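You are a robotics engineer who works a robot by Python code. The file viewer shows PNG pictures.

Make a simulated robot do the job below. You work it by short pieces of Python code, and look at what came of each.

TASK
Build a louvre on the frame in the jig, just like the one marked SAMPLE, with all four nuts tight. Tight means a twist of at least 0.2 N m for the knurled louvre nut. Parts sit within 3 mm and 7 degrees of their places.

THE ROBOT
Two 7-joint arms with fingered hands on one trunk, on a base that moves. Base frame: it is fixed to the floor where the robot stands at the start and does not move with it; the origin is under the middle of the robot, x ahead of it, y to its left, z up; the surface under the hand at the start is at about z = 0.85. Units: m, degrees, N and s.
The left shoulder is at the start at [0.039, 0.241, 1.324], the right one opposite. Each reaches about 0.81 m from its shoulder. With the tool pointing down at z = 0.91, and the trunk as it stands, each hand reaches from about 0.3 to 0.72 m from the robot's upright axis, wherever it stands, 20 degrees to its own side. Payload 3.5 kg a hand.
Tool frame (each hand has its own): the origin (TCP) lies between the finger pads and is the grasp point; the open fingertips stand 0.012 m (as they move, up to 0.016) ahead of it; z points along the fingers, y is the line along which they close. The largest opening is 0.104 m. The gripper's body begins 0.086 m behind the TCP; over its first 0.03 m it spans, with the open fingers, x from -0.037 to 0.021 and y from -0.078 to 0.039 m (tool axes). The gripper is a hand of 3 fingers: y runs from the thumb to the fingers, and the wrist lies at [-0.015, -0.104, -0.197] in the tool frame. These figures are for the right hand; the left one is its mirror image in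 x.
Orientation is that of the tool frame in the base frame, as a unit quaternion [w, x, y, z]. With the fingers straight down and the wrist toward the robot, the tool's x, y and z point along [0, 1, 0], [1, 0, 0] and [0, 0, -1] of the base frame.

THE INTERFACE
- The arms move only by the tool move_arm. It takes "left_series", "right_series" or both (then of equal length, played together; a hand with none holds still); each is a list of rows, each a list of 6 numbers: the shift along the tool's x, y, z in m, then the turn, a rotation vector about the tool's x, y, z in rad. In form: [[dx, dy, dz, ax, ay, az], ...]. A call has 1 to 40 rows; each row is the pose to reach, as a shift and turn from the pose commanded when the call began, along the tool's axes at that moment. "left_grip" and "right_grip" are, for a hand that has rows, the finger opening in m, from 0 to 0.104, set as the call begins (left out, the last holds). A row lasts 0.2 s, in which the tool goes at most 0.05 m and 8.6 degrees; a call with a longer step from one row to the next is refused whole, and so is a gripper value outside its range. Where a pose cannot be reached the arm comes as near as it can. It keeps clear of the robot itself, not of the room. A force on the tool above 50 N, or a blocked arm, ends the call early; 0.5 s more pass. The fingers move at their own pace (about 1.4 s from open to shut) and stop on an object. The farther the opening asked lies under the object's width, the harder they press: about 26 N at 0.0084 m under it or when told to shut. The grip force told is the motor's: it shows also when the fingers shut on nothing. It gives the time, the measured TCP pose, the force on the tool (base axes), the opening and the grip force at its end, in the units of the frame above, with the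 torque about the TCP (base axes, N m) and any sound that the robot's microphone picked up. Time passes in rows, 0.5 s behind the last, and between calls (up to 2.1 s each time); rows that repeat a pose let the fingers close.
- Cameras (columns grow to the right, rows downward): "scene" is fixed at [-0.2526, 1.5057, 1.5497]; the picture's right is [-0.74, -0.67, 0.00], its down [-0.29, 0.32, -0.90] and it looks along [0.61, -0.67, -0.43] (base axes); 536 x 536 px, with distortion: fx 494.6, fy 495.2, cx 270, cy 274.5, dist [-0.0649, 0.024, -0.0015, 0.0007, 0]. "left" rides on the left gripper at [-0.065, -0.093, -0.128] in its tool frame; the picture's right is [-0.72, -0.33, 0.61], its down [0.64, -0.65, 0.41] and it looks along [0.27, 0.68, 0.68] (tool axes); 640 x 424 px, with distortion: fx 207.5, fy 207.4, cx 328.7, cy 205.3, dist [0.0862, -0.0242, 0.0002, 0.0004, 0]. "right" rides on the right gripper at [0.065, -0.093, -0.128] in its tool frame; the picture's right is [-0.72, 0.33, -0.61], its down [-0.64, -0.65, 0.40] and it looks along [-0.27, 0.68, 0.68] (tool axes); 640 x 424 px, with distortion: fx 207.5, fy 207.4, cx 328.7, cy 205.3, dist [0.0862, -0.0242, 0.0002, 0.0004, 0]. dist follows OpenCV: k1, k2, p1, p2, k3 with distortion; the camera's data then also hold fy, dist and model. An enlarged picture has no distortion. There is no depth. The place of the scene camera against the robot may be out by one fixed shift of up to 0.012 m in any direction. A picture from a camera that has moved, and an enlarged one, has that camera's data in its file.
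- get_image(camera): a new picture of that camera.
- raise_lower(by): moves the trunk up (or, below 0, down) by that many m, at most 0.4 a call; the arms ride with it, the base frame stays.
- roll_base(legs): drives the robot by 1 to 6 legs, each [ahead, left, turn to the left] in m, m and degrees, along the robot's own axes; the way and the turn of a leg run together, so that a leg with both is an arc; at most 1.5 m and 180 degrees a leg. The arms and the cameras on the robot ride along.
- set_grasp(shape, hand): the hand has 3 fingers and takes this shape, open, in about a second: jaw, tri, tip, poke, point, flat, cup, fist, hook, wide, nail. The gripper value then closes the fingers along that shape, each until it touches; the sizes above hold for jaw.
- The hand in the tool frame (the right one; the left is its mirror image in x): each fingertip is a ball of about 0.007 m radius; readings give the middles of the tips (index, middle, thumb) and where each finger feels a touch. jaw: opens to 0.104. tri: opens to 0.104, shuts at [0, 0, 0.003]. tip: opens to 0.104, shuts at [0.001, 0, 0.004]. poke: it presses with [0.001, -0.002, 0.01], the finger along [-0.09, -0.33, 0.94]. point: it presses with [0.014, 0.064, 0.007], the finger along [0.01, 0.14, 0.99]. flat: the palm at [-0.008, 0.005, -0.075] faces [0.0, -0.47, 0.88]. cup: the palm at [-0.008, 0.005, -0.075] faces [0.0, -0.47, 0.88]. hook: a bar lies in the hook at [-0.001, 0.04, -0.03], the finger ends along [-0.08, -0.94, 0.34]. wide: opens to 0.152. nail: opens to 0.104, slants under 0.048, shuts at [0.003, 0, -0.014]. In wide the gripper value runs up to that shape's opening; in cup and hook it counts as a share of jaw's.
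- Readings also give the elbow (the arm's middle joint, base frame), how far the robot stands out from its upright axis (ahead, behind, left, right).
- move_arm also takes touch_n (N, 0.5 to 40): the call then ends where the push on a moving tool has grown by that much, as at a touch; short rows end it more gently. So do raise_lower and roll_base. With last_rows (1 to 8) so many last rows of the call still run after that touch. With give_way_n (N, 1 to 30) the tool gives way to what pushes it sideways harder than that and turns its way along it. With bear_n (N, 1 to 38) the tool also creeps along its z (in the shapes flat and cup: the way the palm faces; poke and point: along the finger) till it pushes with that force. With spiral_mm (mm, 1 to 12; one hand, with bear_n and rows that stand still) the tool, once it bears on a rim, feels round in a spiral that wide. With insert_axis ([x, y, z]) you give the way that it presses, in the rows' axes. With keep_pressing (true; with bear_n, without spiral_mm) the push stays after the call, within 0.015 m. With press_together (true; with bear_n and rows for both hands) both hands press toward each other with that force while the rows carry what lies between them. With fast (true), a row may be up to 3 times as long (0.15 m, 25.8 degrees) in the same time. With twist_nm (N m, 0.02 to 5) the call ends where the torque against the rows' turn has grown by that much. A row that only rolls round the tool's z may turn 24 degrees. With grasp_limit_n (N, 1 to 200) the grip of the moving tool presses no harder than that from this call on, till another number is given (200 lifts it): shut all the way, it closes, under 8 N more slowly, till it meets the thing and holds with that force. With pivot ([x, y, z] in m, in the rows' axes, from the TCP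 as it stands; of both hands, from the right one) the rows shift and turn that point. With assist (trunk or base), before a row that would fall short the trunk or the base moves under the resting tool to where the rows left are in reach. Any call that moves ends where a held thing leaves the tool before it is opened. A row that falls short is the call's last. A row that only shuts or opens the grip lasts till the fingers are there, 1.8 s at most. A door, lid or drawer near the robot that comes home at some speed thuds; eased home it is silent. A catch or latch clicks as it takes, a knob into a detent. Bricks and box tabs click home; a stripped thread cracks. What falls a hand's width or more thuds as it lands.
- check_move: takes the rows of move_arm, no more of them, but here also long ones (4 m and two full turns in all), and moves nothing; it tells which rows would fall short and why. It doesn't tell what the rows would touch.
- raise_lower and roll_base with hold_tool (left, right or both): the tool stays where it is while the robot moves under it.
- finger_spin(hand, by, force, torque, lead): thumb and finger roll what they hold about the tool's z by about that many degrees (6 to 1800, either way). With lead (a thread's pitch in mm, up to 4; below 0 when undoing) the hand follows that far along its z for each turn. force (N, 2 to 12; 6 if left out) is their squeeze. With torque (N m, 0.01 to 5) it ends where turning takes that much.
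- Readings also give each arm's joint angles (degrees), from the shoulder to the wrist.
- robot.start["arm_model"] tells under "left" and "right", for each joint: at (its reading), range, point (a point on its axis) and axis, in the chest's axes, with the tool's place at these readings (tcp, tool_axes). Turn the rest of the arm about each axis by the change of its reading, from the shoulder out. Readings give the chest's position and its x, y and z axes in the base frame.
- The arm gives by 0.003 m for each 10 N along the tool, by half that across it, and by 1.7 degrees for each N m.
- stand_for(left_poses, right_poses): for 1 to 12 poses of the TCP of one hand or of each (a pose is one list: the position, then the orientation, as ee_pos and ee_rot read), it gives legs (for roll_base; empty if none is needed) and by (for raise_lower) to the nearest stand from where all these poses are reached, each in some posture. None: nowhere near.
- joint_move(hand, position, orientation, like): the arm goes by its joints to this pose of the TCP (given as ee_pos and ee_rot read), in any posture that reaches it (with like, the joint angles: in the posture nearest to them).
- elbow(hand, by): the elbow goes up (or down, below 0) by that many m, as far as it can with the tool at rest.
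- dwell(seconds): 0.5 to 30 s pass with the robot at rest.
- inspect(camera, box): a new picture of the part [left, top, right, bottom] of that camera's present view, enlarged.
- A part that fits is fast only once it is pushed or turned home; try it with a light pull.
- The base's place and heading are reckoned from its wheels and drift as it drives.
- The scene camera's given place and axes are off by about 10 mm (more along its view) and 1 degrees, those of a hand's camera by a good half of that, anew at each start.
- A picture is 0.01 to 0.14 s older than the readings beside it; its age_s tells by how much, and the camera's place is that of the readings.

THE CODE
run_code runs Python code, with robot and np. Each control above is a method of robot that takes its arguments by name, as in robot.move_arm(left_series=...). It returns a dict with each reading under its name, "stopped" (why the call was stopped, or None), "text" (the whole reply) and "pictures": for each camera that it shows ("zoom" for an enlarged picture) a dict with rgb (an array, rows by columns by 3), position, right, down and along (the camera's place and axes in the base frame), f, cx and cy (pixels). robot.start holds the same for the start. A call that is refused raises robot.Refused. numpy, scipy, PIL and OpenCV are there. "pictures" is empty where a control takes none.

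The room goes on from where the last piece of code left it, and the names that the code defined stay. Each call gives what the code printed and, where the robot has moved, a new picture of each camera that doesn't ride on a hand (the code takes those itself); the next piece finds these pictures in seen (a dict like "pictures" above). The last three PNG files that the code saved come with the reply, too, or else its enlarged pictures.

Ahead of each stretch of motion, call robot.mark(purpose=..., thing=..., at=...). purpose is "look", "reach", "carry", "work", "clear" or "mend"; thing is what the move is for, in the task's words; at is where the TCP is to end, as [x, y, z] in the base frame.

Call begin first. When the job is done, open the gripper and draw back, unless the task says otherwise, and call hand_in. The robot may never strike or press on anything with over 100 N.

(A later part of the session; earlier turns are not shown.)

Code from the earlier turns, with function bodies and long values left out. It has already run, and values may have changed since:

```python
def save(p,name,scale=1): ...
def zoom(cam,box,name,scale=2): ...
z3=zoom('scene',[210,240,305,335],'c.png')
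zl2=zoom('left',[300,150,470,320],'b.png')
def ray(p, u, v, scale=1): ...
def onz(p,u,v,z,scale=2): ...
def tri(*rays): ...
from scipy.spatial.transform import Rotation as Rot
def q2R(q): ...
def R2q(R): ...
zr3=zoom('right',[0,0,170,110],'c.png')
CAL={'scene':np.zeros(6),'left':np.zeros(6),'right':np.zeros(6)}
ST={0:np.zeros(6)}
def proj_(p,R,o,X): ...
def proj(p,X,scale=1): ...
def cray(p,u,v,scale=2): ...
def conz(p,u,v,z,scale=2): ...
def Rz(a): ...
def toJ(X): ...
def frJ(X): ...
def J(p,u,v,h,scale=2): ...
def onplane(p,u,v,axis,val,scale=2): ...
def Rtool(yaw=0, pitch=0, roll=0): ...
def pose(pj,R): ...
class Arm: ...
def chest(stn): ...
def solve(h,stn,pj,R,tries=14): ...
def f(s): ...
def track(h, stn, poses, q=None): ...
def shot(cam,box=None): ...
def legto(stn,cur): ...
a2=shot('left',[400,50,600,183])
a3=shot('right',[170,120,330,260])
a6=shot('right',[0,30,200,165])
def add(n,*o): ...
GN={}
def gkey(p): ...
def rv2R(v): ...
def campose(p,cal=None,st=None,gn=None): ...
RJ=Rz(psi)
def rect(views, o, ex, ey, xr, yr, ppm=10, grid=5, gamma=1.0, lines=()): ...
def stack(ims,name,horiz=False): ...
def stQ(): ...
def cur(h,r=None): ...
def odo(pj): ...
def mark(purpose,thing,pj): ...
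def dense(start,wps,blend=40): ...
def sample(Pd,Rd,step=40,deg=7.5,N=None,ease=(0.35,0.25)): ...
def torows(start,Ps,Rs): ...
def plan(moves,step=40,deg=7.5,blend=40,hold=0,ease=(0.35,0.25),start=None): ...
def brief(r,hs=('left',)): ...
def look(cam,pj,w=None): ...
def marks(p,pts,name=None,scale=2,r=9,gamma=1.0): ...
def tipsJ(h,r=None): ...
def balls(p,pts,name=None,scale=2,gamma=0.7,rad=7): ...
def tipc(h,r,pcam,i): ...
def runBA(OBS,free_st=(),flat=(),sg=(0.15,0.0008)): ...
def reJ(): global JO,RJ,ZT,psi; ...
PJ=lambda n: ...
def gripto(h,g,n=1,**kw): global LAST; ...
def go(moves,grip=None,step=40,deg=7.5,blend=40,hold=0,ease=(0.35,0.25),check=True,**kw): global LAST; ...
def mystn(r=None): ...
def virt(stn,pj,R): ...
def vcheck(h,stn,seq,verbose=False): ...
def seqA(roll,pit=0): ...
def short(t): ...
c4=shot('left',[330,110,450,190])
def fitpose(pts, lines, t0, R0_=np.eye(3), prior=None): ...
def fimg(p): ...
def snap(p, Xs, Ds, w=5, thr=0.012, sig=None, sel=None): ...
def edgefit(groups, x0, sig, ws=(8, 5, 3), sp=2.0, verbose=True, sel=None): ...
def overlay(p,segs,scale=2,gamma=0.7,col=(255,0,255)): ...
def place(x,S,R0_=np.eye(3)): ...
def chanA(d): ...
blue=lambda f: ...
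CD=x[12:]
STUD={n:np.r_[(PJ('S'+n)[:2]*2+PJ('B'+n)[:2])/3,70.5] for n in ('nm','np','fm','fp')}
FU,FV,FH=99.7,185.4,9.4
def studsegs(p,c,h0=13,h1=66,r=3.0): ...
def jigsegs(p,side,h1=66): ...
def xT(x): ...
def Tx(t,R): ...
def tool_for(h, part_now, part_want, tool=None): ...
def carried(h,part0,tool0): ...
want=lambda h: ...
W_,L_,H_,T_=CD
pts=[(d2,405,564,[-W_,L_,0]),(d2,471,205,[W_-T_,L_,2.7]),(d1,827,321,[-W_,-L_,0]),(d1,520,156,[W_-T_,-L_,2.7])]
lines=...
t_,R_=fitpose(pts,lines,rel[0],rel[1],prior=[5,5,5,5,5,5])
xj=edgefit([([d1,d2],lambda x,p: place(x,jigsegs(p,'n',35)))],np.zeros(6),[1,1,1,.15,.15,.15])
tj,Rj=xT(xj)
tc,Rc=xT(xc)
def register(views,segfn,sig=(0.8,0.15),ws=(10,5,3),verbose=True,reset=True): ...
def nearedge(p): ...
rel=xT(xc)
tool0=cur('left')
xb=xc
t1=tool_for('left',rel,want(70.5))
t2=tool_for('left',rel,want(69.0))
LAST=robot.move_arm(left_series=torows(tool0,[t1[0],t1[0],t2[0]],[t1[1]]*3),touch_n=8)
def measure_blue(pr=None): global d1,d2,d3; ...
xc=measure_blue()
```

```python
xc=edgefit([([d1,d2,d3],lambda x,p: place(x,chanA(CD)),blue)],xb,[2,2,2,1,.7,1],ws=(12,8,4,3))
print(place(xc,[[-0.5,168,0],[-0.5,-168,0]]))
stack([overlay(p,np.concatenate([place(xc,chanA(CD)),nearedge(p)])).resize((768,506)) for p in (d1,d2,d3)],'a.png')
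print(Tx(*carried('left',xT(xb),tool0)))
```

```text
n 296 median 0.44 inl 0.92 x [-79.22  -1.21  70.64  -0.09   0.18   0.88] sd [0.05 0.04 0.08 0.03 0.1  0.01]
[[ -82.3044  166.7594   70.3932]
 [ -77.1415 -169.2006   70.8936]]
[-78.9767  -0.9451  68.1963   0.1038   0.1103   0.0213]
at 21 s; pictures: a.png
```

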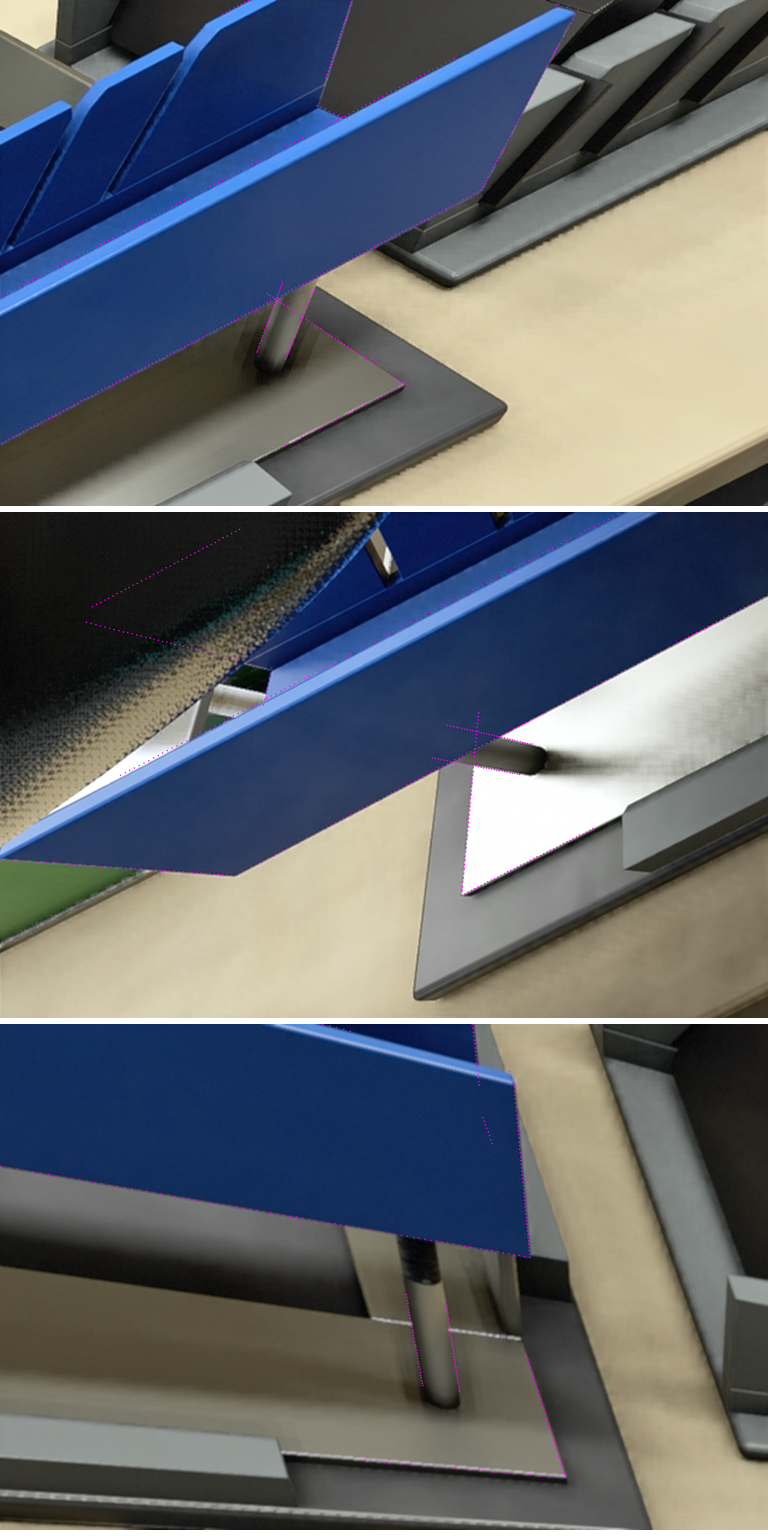

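```python
def measure_blue(x0):
    global d1,d2,d3
    h=x0[2]
    d1=look('left',[-92,-170,h*0.8+5],190); d2=look('left',[-92,170,h*0.7+5],180); d3=look('right',[-92,-165,h*0.7+5],140)
    register([d1,d2],nearedge,verbose=False); register([d3],nearedge,verbose=False)
    best=None
    for dyaw in (0,-0.4,0.4):
        x=edgefit([([d1,d2,d3],lambda x,p: place(x,chanA(CD)),blue)],x0+[0,0,0,0,0,dyaw],[2,2,2,1,.3,1],ws=(14,8,4,3),verbose=False)
        sc=score([d1,d2,d3],place(x,chanA(CD)),blue)
        if best is None or sc>best[0]: best=(sc,x)
    xc=best[1]; print('score',best[0],'x',xc); print(place(xc,[[-0.5,168,0],[-0.5,-168,0]]))
    stack([overlay(p,np.concatenate([place(xc,chanA(CD)),nearedge(p)])).resize((640,422)) for p in (d1,d2,d3)],'a.png')
    return xc
def score(views,S,sel=None,w=3):
    S=np.array(S,float); tt=np.linspace(0.05,0.95,12)[None,:,None]; X=(S[:,:1]*(1-tt)+S[:,1:]*tt).reshape(-1,3); D=np.repeat(S[:,1]-S[:,0],12,0); D/=np.linalg.norm(D,axis=1)[:,None]; t=0
    for p in views:
        m,n,ok=snap(p,X,D,w,sel=sel); e=((proj(p,frJ(X/1000))-m)*n).sum(1); t+=int((ok&(abs(e)<1.3)).sum())
    return t
def nudge(h,d,rot=(0,0,0),pivot=None,n=2,hold=0,**kw):
    global LAST
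    p,R=cur(h); pv=p if pivot is None else np.array(pivot,float); Ps=[];Rs=[]
    for k in np.arange(1,n+1)/n:
        D=rv2R(np.radians(rot)*k); Ps.append(pv+D@(p-pv)+np.array(d,float)*k); Rs.append(RJ@D@RJ.T@R)
    rows=torows((p,R),Ps,Rs); LAST=robot.move_arm(**{h+'_series':rows+[rows[-1]]*hold},**kw); brief(LAST,[h]); return LAST
mark('mend','blue channel',cur('left')[0]+[0,0,4.5])
nudge('left',[0,0,4.5],n=1)
xc=measure_blue(np.array([-79.2,-0.5,73,0,0.2,0.3]))
```

```text
t 21.2 stopped: None
left J [-79.5   2.7  99.3] F [-0.5 -0.6 -3.4] T [ 0.01 -0.01 -0.01] w 0.031 g 18.4 q [-2.3, 4.9, -36.0, 124.8, -39.8, -96.2, 86.6]
  | left_touch: [[-0.0064, 0.0195, 0.0045], [0.0107, 0.0193, 0.0044], [-0.0005, -0.0183, 0.0035]]
  | left joints allow a turn about the tool's z of: [140.0, -10.0]
score 136 x [-80.1985   0.2854  71.8115  -0.3734   0.0951  -0.1581]
[[ -80.2357  168.2825   70.7169]
 [ -81.1613 -167.709    72.9076]]
at 21 s; pictures: scene, a.png
```

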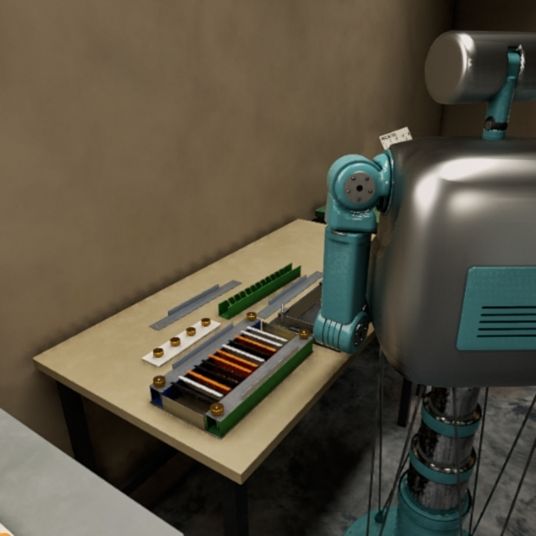

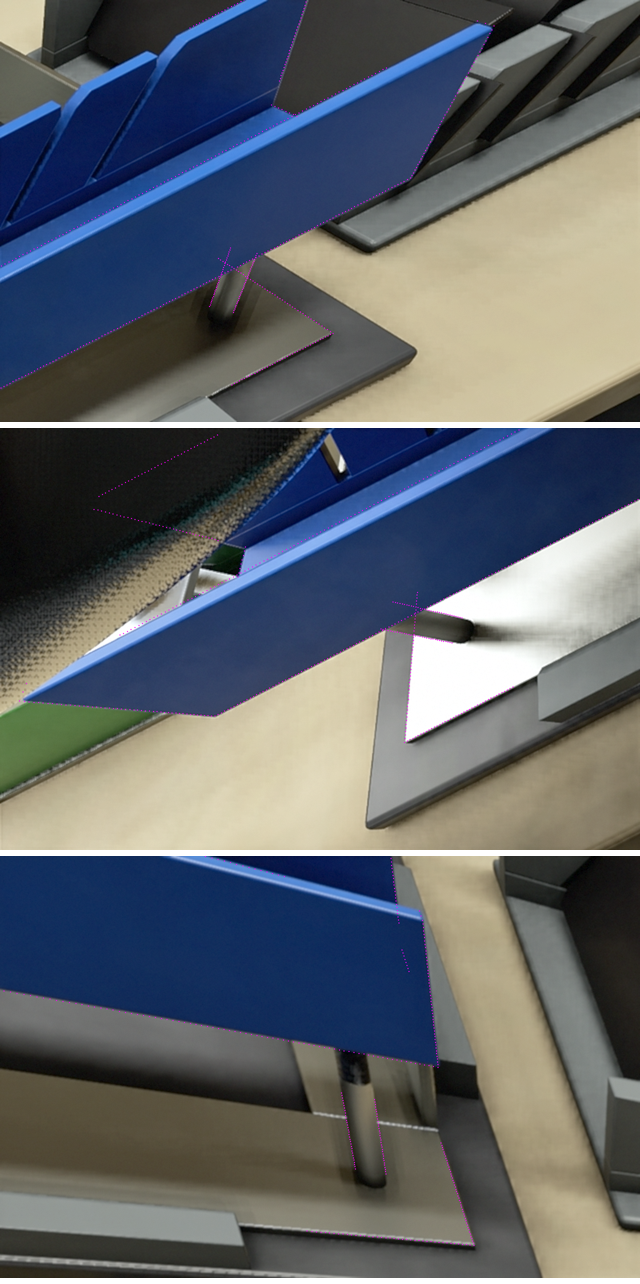

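```python
tool0=cur('left'); xb=xc
p,R=tool0; D=Rz(np.radians(0.24)); pv=np.array([-80.2,168.3,70.7]); p1=pv+D@(p-pv)+[0,-0.3,0]; R1=RJ@D@RJ.T@R
Ps=[p1+[0,0,-z] for z in (0.3,1.0,2,3,4,5.5,7)]
mark('carry','blue channel',[-80,2,36])
LAST=robot.move_arm(left_series=torows(tool0,Ps,[R1]*len(Ps)),touch_n=4); brief(LAST); print(Ps[-1])
xc=measure_blue(Tx(*carried('left',xT(xb),tool0)))
```

```text
t 23.0 stopped: None
left J [-78.6   1.3  94.3] F [-0.3  0.2 -3.1] T [0.02 0.02 0.01] w 0.031 g 19.0 q [-2.4, 4.7, -35.7, 123.6, -40.0, -95.4, 87.5]
  | left_touch: [[-0.0058, 0.0184, 0.004], [0.0112, 0.0186, 0.0038], [-0.0006, -0.0193, 0.0028]]
  | left joints allow a turn about the tool's z of: [140.0, -10.0]
[-78.8398   2.4138  92.2845]
score 49 x [-79.6941  -1.0879  69.3047  -0.7612   0.084   -0.1618]
[[ -79.7213  166.8981   67.0732]
 [ -80.6669 -169.071    71.5375]]
at 23 s; pictures: scene, a.png
```

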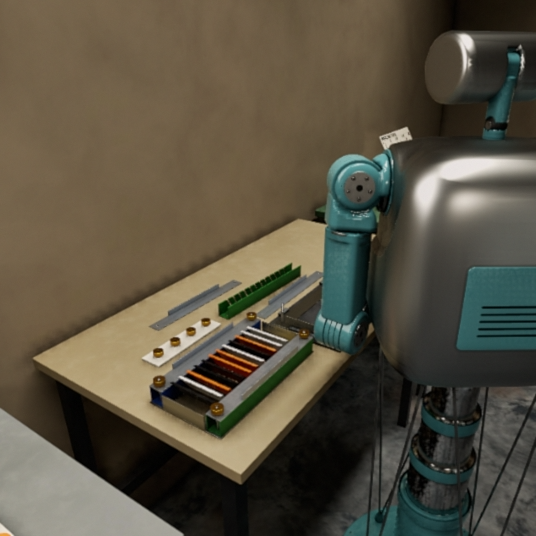

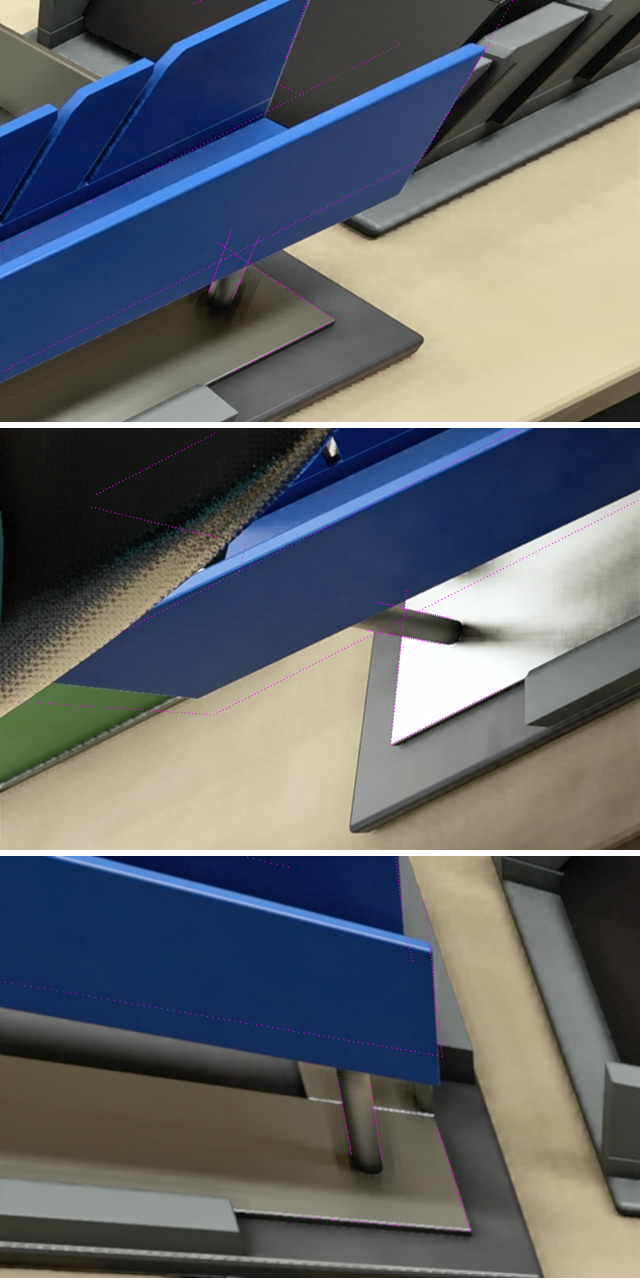

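```python
pts=[(d2,396,540,[-W_,L_,0]),(d1,802,384,[-W_,-L_,0]),(d1,970,98,[-W_,-L_,H_]),(d1,532,236,[W_-T_,-L_,2.7]),(d3,878,460,[-W_,-L_,0]),(d3,862,190,[-W_,-L_,H_])]
lines=[(d1,0,760,[-W_,-L_,0],[-W_,L_,0]),(d2,1279,122,[-W_,-L_,0],[-W_,L_,0]),(d2,120,510,[-W_,L_,0],[-W_,L_,H_])]
t_,R_=fitpose(pts,lines,np.array([-80,0,67.]),np.eye(3),prior=[20,5,5,5,5,5])
xc=edgefit([([d1,d2,d3],lambda x,p: place(x,chanA(CD)),blue)],Tx(t_,R_),[2,2,2,1,.7,1],ws=(8,4,3))
print(place(xc,[[-0.5,168,0],[-0.5,-168,0]]))
stack([overlay(p,np.concatenate([place(xc,chanA(CD)),nearedge(p)])).resize((640,422)) for p in (d1,d2,d3)],'a.png')
e1=look('left',[-80,-168,70],107); e2=look('left',[-80,168,70],107)
stack([overlay(p,np.array(studsegs(p,STUD[k],60,70.5))).resize((960,633)) for p,k in ((e1,'nm'),(e2,'np'))],'b.png')
```

```text
res [-0.2  0.3 -4.4  4.   2.5 -5.5 -5.  -3.3 -0.7  2.8  0.7 -1.   4.2  1.  -1.3  0.2  0.3 -0.5  0.4 -0.  -0.2]
n 317 median 0.42 inl 0.84 x [-78.06  -0.12  66.26   1.45  -0.19  -0.67] sd [0.05 0.04 0.08 0.03 0.1  0.01]
[[ -76.6043  167.8224   70.5219]
 [ -80.5244 -168.0467   62.0012]]
at 23 s; pictures: a.png, b.png
```

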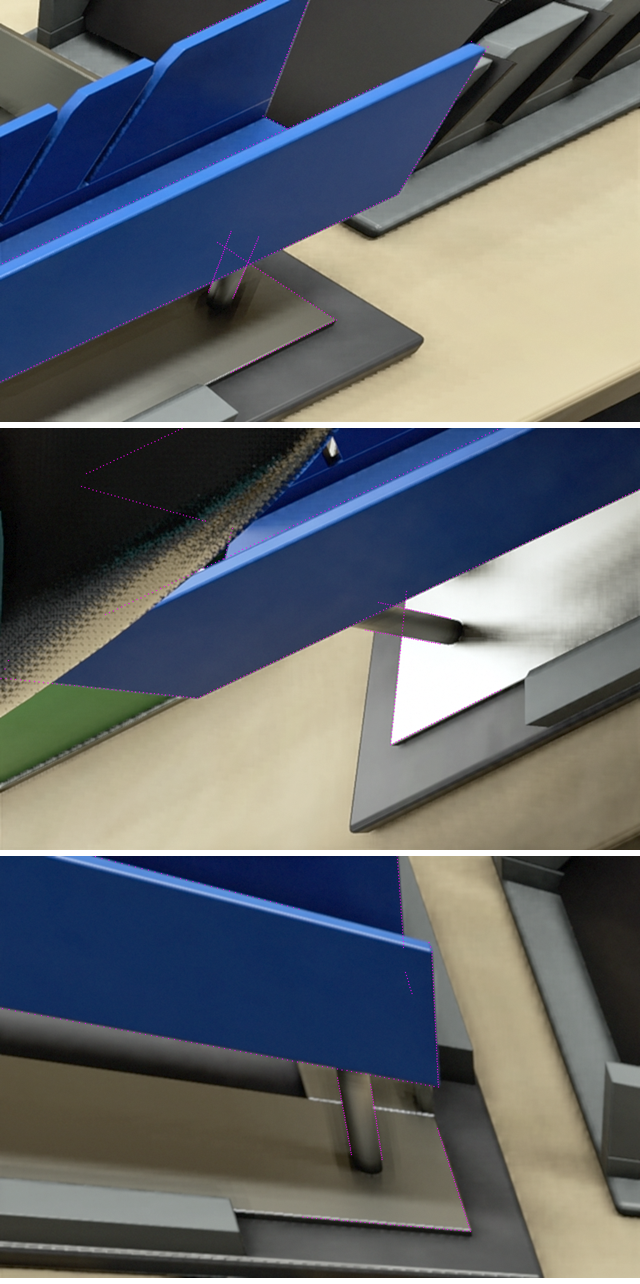

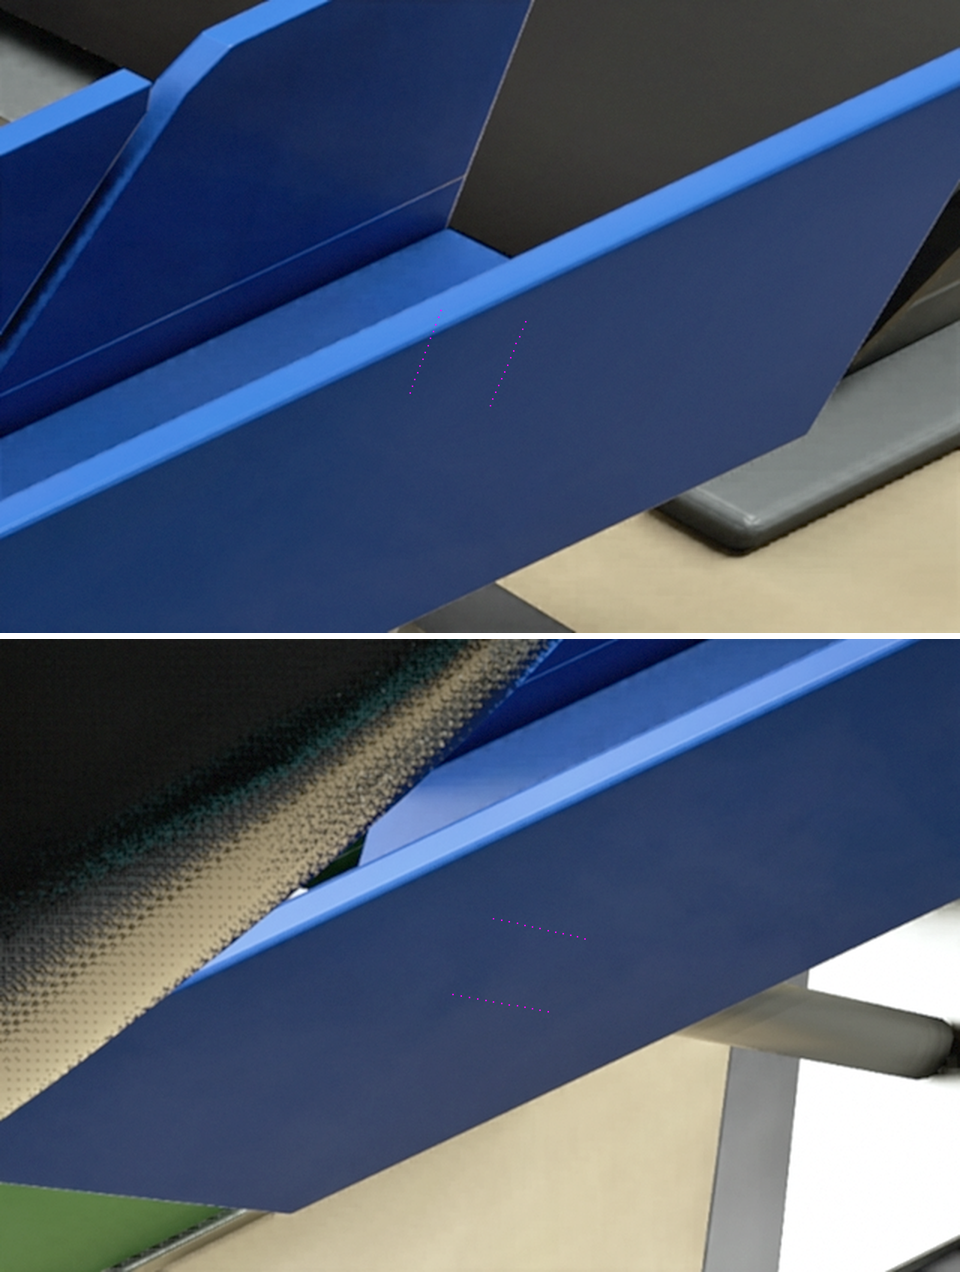

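```python
def measure_blue(x0,starts=((0,0),(-1.2,0.5),(1.2,-0.5),(0,0.6),(0,-0.6),(-1.2,0),(1.2,0))):
    global d1,d2,d3
    h=x0[2]
    d1=look('left',[-92,-170,h*0.8+5],190); d2=look('left',[-92,170,h*0.7+5],180); d3=look('right',[-92,-165,h*0.7+5],140)
    register([d1,d2],nearedge,verbose=False); register([d3],nearedge,verbose=False)
    best=None
    for dp,dyaw in starts:
        x=edgefit([([d1,d2,d3],lambda x,p: place(x,chanA(CD)),blue)],x0+[0,0,0,dp,0,dyaw],[2,2,2,1,.3,1],ws=(20,10,5,3),verbose=False)
        sc=score([d1,d2,d3],place(x,chanA(CD)),blue)
        if best is None or sc>best[0]: best=(sc,x)
    xc=best[1]; print('score',best[0],'x',xc); print(place(xc,[[-0.5,168,0],[-0.5,-168,0]]))
    stack([overlay(p,np.concatenate([place(xc,chanA(CD)),nearedge(p)])).resize((480,316)) for p in (d1,d2,d3)],'a.png',True)
    return xc
tool0=cur('left'); xb=xc
nudge('left',[0,0,-0.7],(0,0,0.65),pivot=[-79.6,-168,66],n=3,touch_n=6)
xc=measure_blue(Tx(*carried('left',xT(xb),tool0)))
```

```text
t 24.1 stopped: None
left J [-78.9   1.9  94.2] F [ 1.1  0.  -3.2] T [ 0.03  0.02 -0.02] w 0.0299 g 17.0 q [-2.6, 4.4, -35.9, 123.3, -40.6, -95.5, 87.9]
  | left_touch: [[-0.0061, 0.0194, 0.0038], [0.011, 0.0188, 0.0038], [-0.0002, -0.0196, 0.0043]]
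  | left joints allow a turn about the tool's z of: [140.0, -10.0]
score 141 x [-79.0643  -0.1484  64.9807   0.2624  -0.6413   0.3027]
[[ -80.4562  167.8449   65.7395]
 [ -78.6723 -168.1469   64.2107]]
at 24 s; pictures: scene, a.png
```

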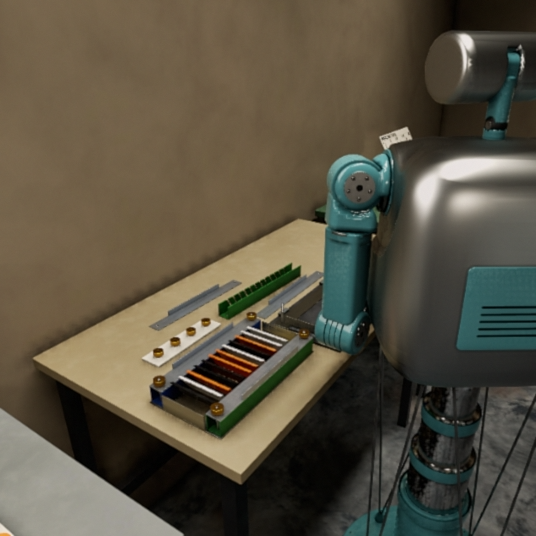

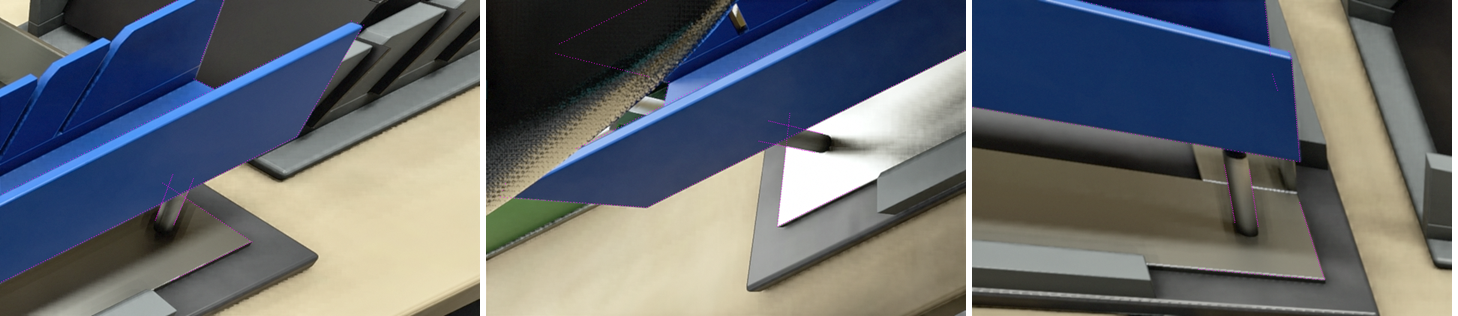

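```python
tool0=cur('left'); xb=xc; p,R=tool0
Ps=[p+[-0.3,0,-z] for z in np.r_[3,np.linspace(7.5,52,11),55,57.5,59]]
mark('carry','blue channel',Ps[-1])
LAST=robot.move_arm(left_series=torows(tool0,Ps,[R]*len(Ps)),touch_n=8); brief(LAST)
pr=Tx(*carried('left',xT(xb),tool0)); print(pr)
xc=measure_blue(pr,starts=((0,0),(0,-0.3),(-0.3,0)))
```

```text
t 27.3 stopped: None
left J [-78.6   2.   38.8] F [ 1.  -0.2  3.6] T [-0.02  0.05 -0.1 ] w 0.031 g 19.0 q [0.2, 12.4, -42.5, 114.0, -35.7, -91.4, 102.9]
  | left_touch: [[-0.0057, 0.0188, 0.004], [0.0108, 0.0194, 0.0024], [-0.0001, -0.0197, 0.0031]]
  | left joints allow a turn about the tool's z of: [360.0, -30.0]
[-78.7486  -0.0726   9.5864   0.0904  -0.816    0.1676]
score 150 x [-79.4183  -0.3597   9.7642  -0.112   -0.4068   0.1199]
[[ -80.2686  167.6386    9.4311]
 [ -79.568  -168.36     10.0902]]
at 27 s; pictures: scene, a.png
```

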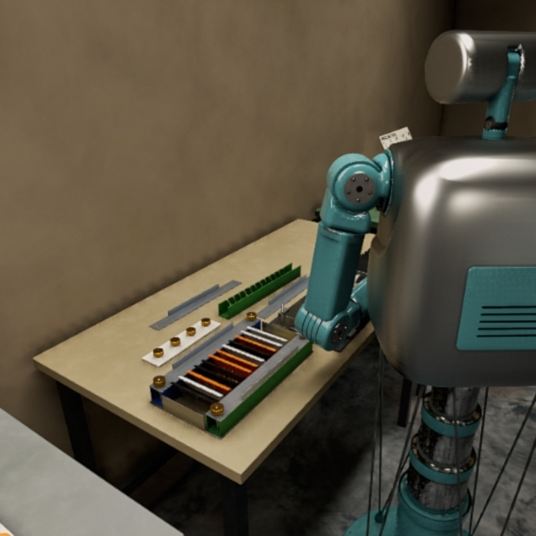

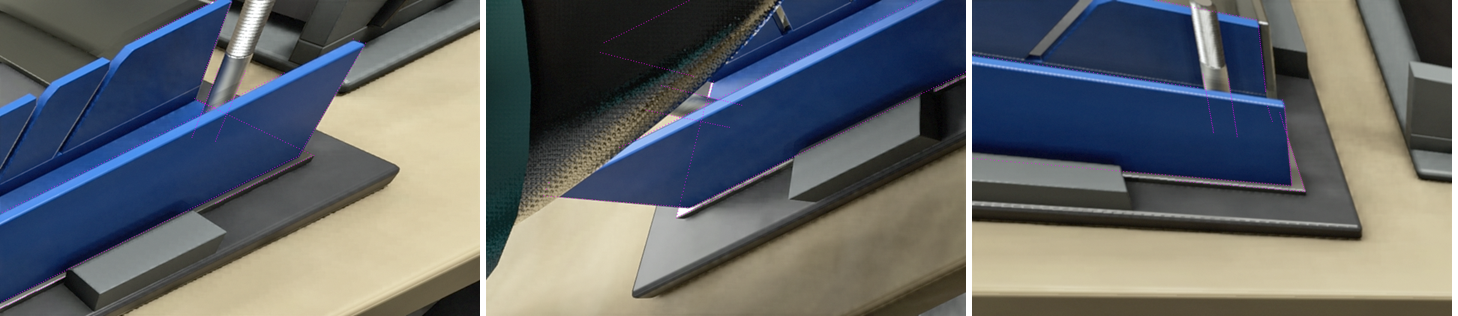

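```python
XBLUE=xc.copy(); print(toJ(stQ()[0]@LAST['left_elbow']+stQ()[1])*1000)
def mouths(sg,m=(-2.8,4.4),pitch=25.0,idx=range(12)):
    # sg=-1 blue, +1 green: side to which the slot tops lean, in the channel's own axes
    W,L,H,T=CD; S=[]
    for i in idx:
        y=(i-5.5)*pitch+sg*(H-28)*np.tan(np.radians(30))
        for k in m: S.append([[W-T-0.3,y+sg*k,H],[W+0.3,y+sg*k,H]])
    return np.array(S)
g1=look('left',[-62,-70,45],130); g2=look('left',[-62,100,45],130); g3=look('right',[-62,-130,45],120)
x=edgefit([([g1,g2,g3,d1,d3],lambda x,p: place(XBLUE,mouths(-1,x[:2],x[2])))],[-2.8,4.4,25.0],[2,2,0.2],ws=(8,5,3))
MO=x
green=lambda f: f[...,1]-f[...,0]
xg=edgefit([([a2,a3,c4,z3,zr3,zl2],lambda x,p: place(x,chanA(CD)),green)],[231.9,42,0,0,0,-3.2],[2,2,.3,.05,.05,1],ws=(8,5,3))
x=edgefit([([a2,a3,a6,z3],lambda x,p: place(xg,mouths(1,x[:2],x[2])))],[-2.8,4.4,25.0],[2,2,0.2],ws=(5,3))
stack([overlay(g1,place(XBLUE,mouths(-1,MO[:2],MO[2]))).resize((960,633)),overlay(g3,place(XBLUE,mouths(-1,MO[:2],MO[2]))).resize((960,633))],'a.png')
```

```text
[-140.5435  353.6202  174.8845]
n 54 median 0.85 inl 0.56 x [-4.03  4.16 25.03] sd [0.05 0.08 0.01]
n 987 median 0.55 inl 0.75 x [233.62  41.55  -1.11  -0.03   0.01  -3.46] sd [0.13 0.07 0.12 0.03 0.05 0.04]
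n 158 median 0.45 inl 0.77 x [-3.59  4.05 25.04] sd [0.07 0.1  0.02]
at 27 s; pictures: a.png
```

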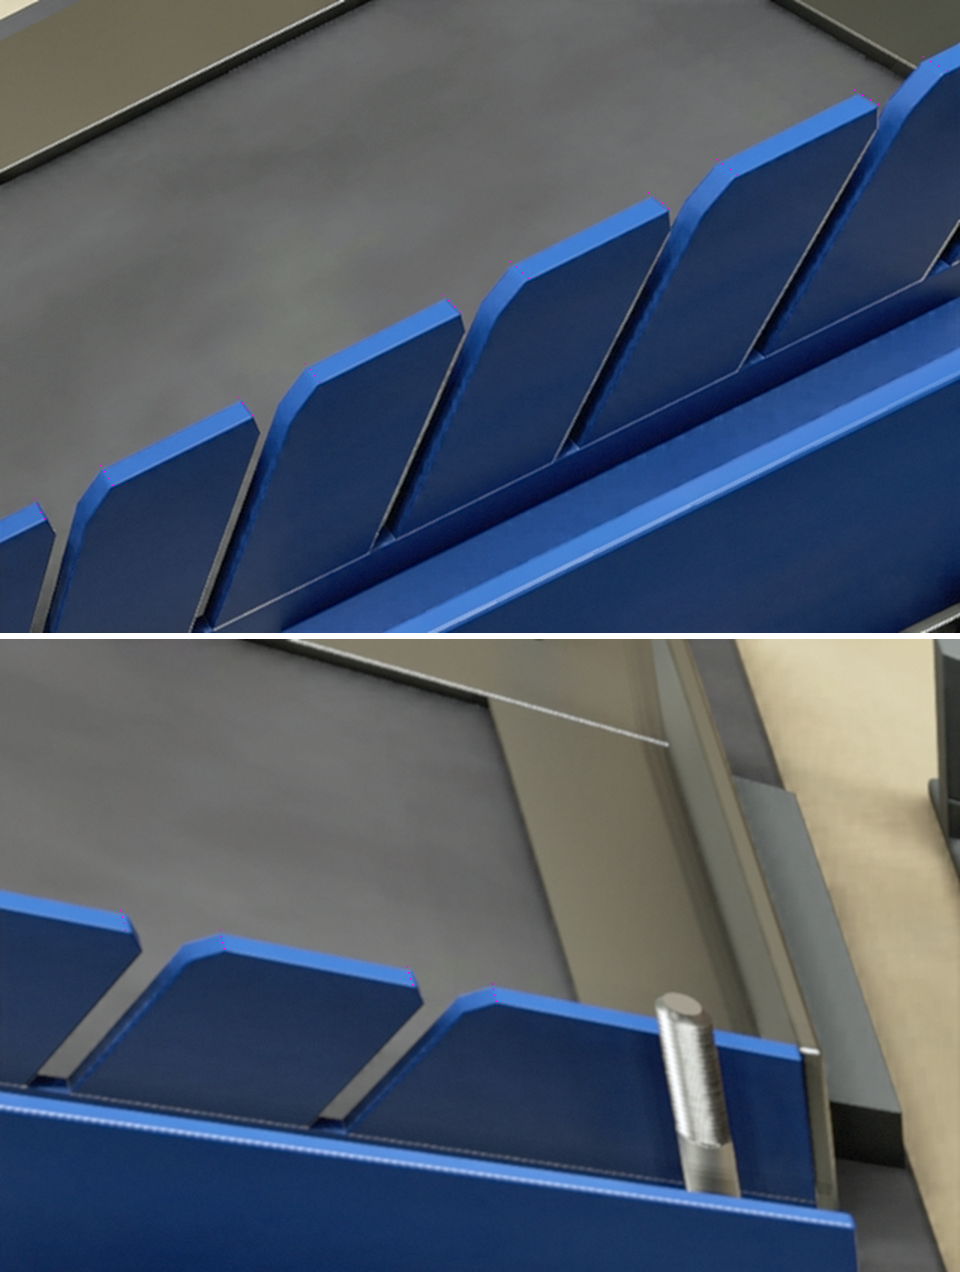

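```python
MO=np.array([-4.0,4.1,25.03])
RG=Rtool(-3.4,0,10); pg=np.array([232.5,41.7,25]); p,R=cur('left')
seq=[(p+[0,0,60],R),(pg+[0,0,80],RG),(pg,RG),(pg+[0,0,100],RG),([180,30,125],Rtool(-60,0,10)),([120,15,125],Rtool(-120,0,10)),([80,0,105],Rtool(-180,0,10)),([80,0,30],Rtool(-180,0,10))]
t=vcheck('left',mystn(),seq); print(t); assert t.startswith('every')
mark('clear','blue channel',p+[0,0,60])
gripto('left',0.058)
mark('reach','green channel',pg)
r=go({'left':[(p+[0,0,75],R,40),(pg+[-15,0,95],RG,50),(pg+[0,0,45],RG,15),(pg,RG)]},step=38)
h1=look('left',[225,-120,20],170); h2=look('left',[240,210,20],170)
xg2=edgefit([([h1,h2],lambda x,p: place(x,chanA(CD)),green)],[232.5,41.7,0,0,0,-3.4],[2,2,.3,.05,.05,1],ws=(20,10,5,3))
save(shot('left'),'a.png',2)
```

```text
every row is in reach
t 29.2 stopped: None
left J [-78.7   1.9  39.3] F [-0.  -0.1 -0.2] T [ 0.02 -0.02 -0.01] w 0.0572 g 0.0 q [0.2, 12.4, -42.4, 114.1, -35.7, -91.4, 102.8]
  | left_mean force: [0.09, 0.19, 0.01]
  | right_mean force: [-0.07, -0.17, -0.14]
  | left joints allow a turn about the tool's z of: [360.0, -30.0]
t 32.3 stopped: None
left J [229.4  41.   18.9] F [-0.7  0.   0.7] T [0.01 0.02 0.01] w 0.0577 g 0.2 q [30.5, 25.0, -21.3, 70.0, -5.8, -81.0, 61.9]
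  | left joints allow a turn about the tool's z of: [110.0, -40.0]
n 209 median 0.93 inl 0.51 x [233.02  40.29  -1.55  -0.02  -0.07  -3.06] sd [0.06 0.2  0.09 0.04 0.05 0.03]
at 32 s; pictures: scene, a.png
```

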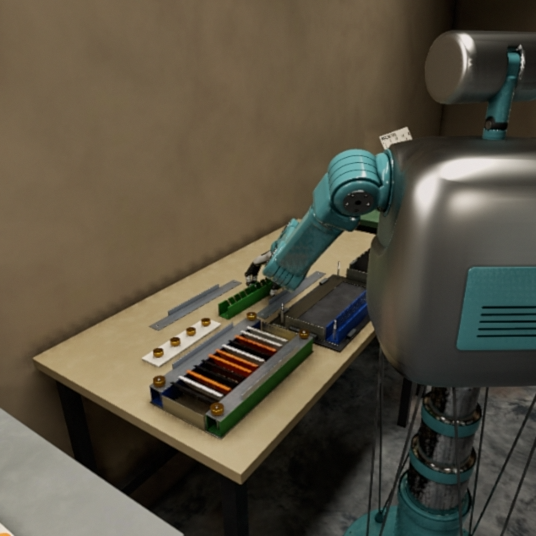

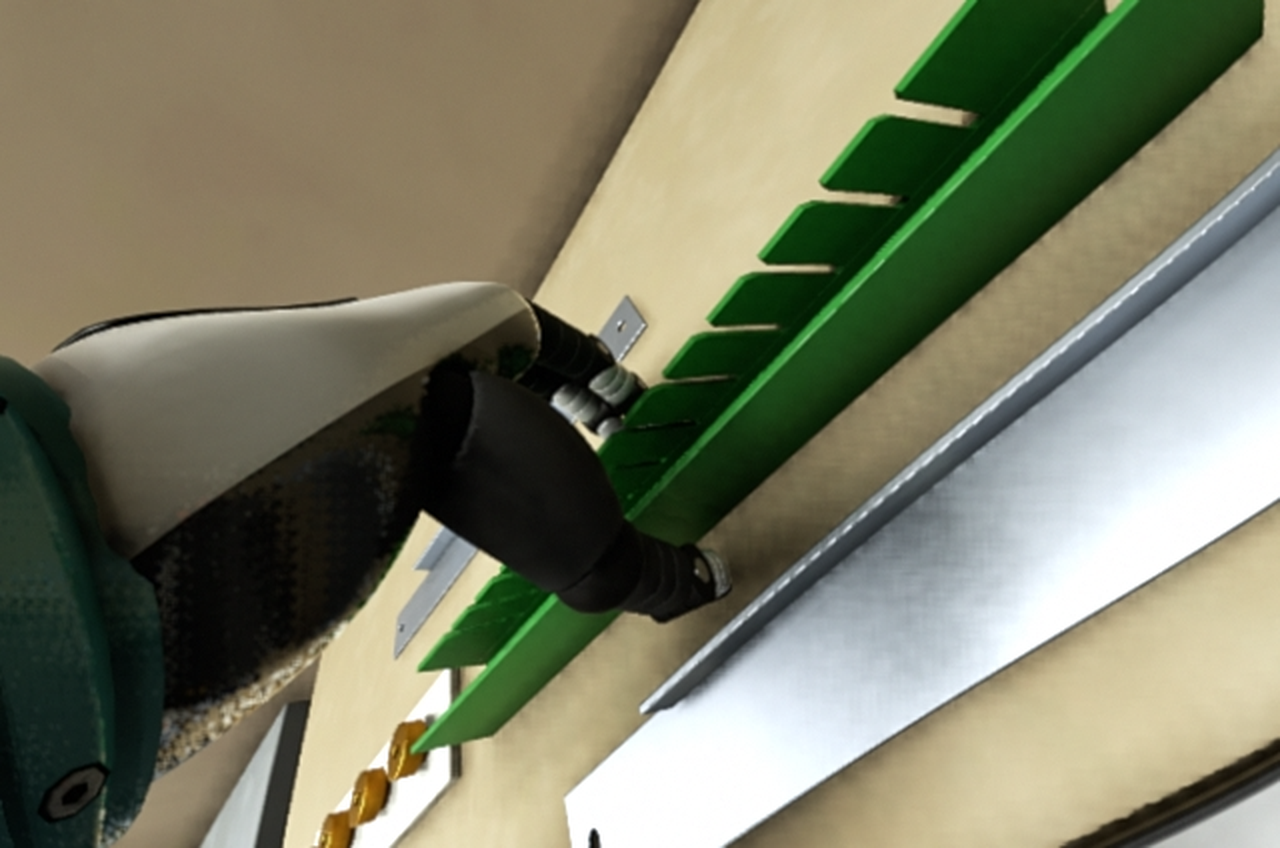

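```python
nudge('left',[3.5,0,4],n=1,hold=5,left_grip=0.026)
print(LAST['left_fingertips'])
tool0=cur('left'); xb=np.array([233.0,40.8,0,0,0,-3.3])
yawF=-np.arctan2(STUD['fp'][0]-STUD['fm'][0],336); midF=(STUD['fp']+STUD['fm'])/2
def wantF(h,tilt=0): return (np.array([midF[0]-0.5,midF[1],h]),rv2R([np.radians(tilt),0,0])@Rz(yawF+np.pi))
tg=tool_for('left',xT(xb),wantF(92)); print(tg[0])
p,R=tool0; Ry=lambda a: RJ@Rz(np.radians(a))@RJ.T@R
mv={'left':[(p+[0,0,85],R,25),([185,30,130],Ry(-60),80),([125,15,130],Ry(-120),80),(tg[0]+[0,0,12],tg[1],15),tg]}
a=plan(mv,step=38,deg=8,ease=(0.2,0.25)); print(len(a['left_series']),robot.check_move(**a)['text'])
```

```text
t 34.0 stopped: None
left J [235.   42.1  23. ] F [-0.4  0.4  0.9] T [-0.01  0.02  0.02] w 0.0312 g 19.2 q [30.8, 25.3, -21.1, 70.3, -5.6, -81.3, 61.4]
  | left_mean force: [0.0, -0.11, 0.06]
  | left_touch: [[-0.0065, 0.0191, 0.0036], [0.0112, 0.0189, 0.0039], [0.0004, -0.0184, 0.0033]]
  | right_mean force: [-0.22, 0.28, -0.18]
  | left joints allow a turn about the tool's z of: [110.0, -40.0]
[[-0.0066, 0.0221, 0.0039], [0.0114, 0.0228, 0.0042], [0.0005, -0.0234, 0.0025]]
[ 77.5685  -1.2976 114.9845]
27 every row is in reach
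left fingertips at the last pose, as now bent (base frame): [[0.532, 0.471, 0.962], [0.534, 0.455, 0.964], [0.579, 0.474, 0.964]]
at 34 s; pictures: scene
```

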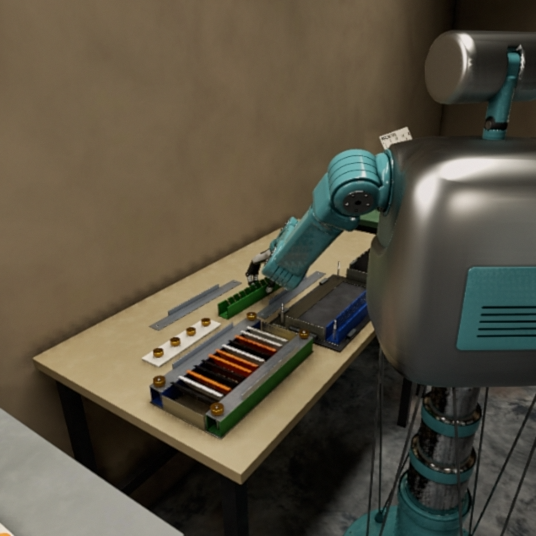

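```python
mark('carry','green channel',[77.6,-1.3,32])
r=go(mv,step=38,deg=8,ease=(0.2,0.25))
pr=Tx(*(lambda t,R:(t,R@Rz(np.pi)))(*carried('left',xT(xb),tool0))); print(pr)
L4=shot('left'); save(L4,'a.png',2)
```

```text
t 39.8 stopped: None
left J [ 77.8  -3.7 115.6] F [ 0.3  1.2 -3.6] T [ 0.01 -0.    0.01] w 0.0321 g 19.0 q [48.6, 37.2, -38.6, 67.9, 89.0, -97.6, -109.7]
  | left_touch: [[-0.0057, 0.018, 0.0045], [0.0111, 0.0177, 0.0043], [-0.0004, -0.0199, 0.0034]]
  | left joints allow a turn about the tool's z of: [90.0, -230.0]
[79.6881 -2.2023 92.5997  0.1564  0.1283  0.271 ]
at 40 s; pictures: scene, a.png
```

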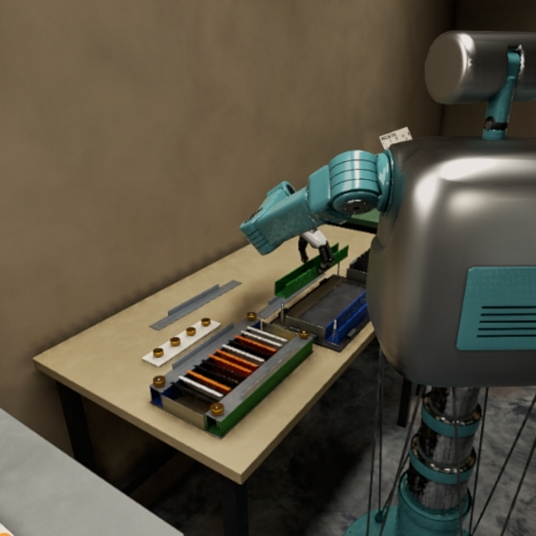

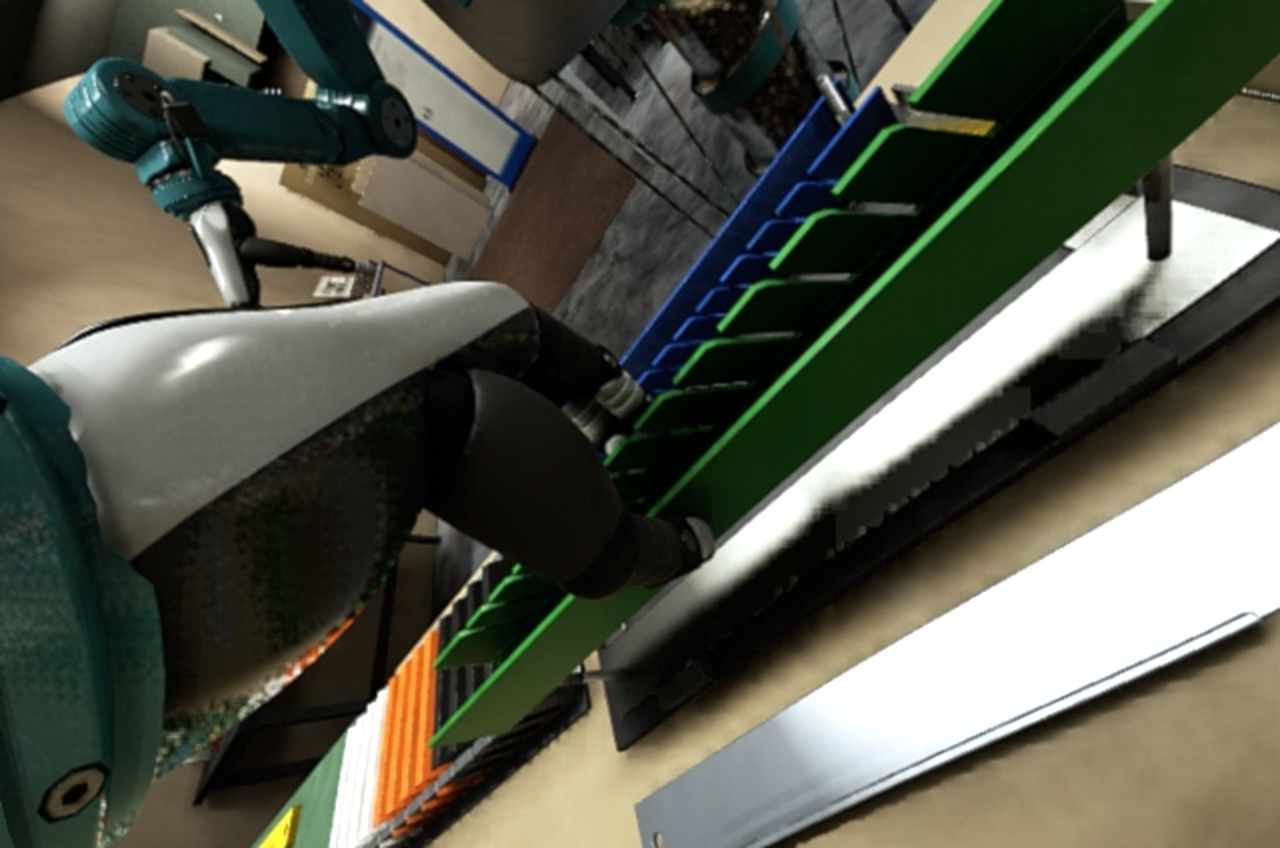

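```python
def split(S,l=20):
    o=[]
    for A,B in np.array(S,float):
        k=int(np.ceil(np.linalg.norm(B-A)/l)); o+=[[A+(B-A)*i/k,A+(B-A)*(i+1)/k] for i in range(k)]
    return np.array(o)
def hidden(X,c,boxes,eps=0.35):
    hid=np.zeros(len(X),bool); d=c-X; d=np.where(abs(d)<1e-9,1e-9,d)
    for lo,hi in boxes:
        a=(np.array(lo)+eps-X)/d; b=(np.array(hi)-eps-X)/d; t0=np.minimum(a,b).max(1); t1=np.maximum(a,b).min(1); hid|=(t1>np.maximum(t0,0))&(t0<1)
    return hid
def viscut(S,boxes,x,p,R0_=np.eye(3),eps=0.35):
    c=(toJ(campose(p)[1])*1000-x[:3])@(rv2R(np.radians(x[3:6]))@R0_)
    h=hidden(S[:,0]*0.85+S[:,1]*0.15,c,boxes,eps)|hidden(S[:,0]*0.15+S[:,1]*0.85,c,boxes,eps); return S[~h]
def chanfull(sg):
    W,L,H,T=CD; S=[]; F=2.8
    for s in (1,-1):
        prof=[(-W,0),(-W,H),(-W+T,H),(-W+T,F),(W-T,F),(W-T,H),(W,H),(W,0)]
        S+=[[[prof[i][0],s*L,prof[i][1]],[prof[(i+1)%8][0],s*L,prof[(i+1)%8][1]]] for i in range(8)]
        S+=[[[x_,s*45,0],[x_,s*L,0]] for x_ in (-W,W)]+[[[x_,s*45,H],[x_,s*L,H]] for x_ in (-W,-W+T)]
    M=mouths(sg,MO[:2],MO[2]); ys=np.r_[-L,np.sort(M[:,0,1]),L].reshape(-1,2)
    for a,b in ys:
        if abs(a+b)/2>40: S+=[[[x_,a,H],[x_,b,H]] for x_ in (W,W-T)]
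    S=np.concatenate([split(S,20),M[abs(M[:,0,1])>40]])
    return S,[([-W,-L,0],[W,L,F]),([-W,-L,0],[-W+T,L,H]),([W-T,-L,0],[W,L,H])]
def fitpart(views,model,x0,R0_=np.eye(3),sig=(2,2,2,1,.5,1),starts=((0,0,0,0,0,0),),ws=(14,8,4,2.5),sel=None,sp=2.0):
    S,boxes=model; V={id(p):viscut(S,boxes,np.array(x0,float),p,R0_) for p in views}; best=None
    for s in starts:
        x=edgefit([(views,lambda x,p: place(x,V[id(p)],R0_),sel)],np.array(x0)+s,sig,ws=ws,verbose=False,sp=sp)
        sc=[score([p],place(x,V[id(p)],R0_),sel) for p in views]
        if best is None or sum(sc)>sum(best[0]): best=(sc,x)
    print('score',best[0],'x',np.round(best[1],2)); return best[1],{k:place(best[1],v,R0_) for k,v in V.items()}
def faredge(p): return np.concatenate([jigsegs(p,'f',50),[[[FU,-100,FH],[FU,100,FH]],[[57,-150,FH],[57,150,FH]]][:1]])
GM=chanfull(1); FLIP=Rz(np.pi)
def measure_green(x0,starts=((0,0),(-1,0.5),(1,-0.5),(0,0.6),(0,-0.6),(-1,0),(1,0)),size=(640,422)):
    global k1,k2,k3,k4
    h=x0[2]
    k1=look('left',[88,130,h*0.8],230); k2=look('left',[88,-170,h*0.7+10],125); k3=look('scene',[80,160,h+5],50); k4=look('scene',[80,-160,h+5],50)
    register([k1,k2],faredge)
    x,V=fitpart([k1,k2,k3,k4],GM,x0,FLIP,starts=[(0,0,0,a,0,b) for a,b in starts],ws=(18,10,5,3))
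    print(place(x,[[-0.5,-168,0],[-0.5,168,0]],FLIP))
    o=[overlay(p,np.concatenate([V[id(p)],faredge(p)])) for p in (k1,k2,k3,k4)]
    stack([stack([i.resize(size) for i in o[:2]],None,True),stack([i.resize((size[0],size[0])) for i in o[2:]],None,True)],'a.png')
    return x
xc=measure_green(pr)
```

```text
n 137 median 0.35 inl 0.74 x [ 0.45 -1.18  0.85 -0.05 -0.12  0.03] sd [0.37 0.4  0.23 0.06 0.1  0.03]
score [175, 364, 502, 344] x [77.82 -2.66 90.85  1.01 -0.24 -0.4 ]
[[  79.4916  165.3097   93.82  ]
 [  77.1504 -170.6297   87.8846]]
at 40 s; pictures: a.png
```

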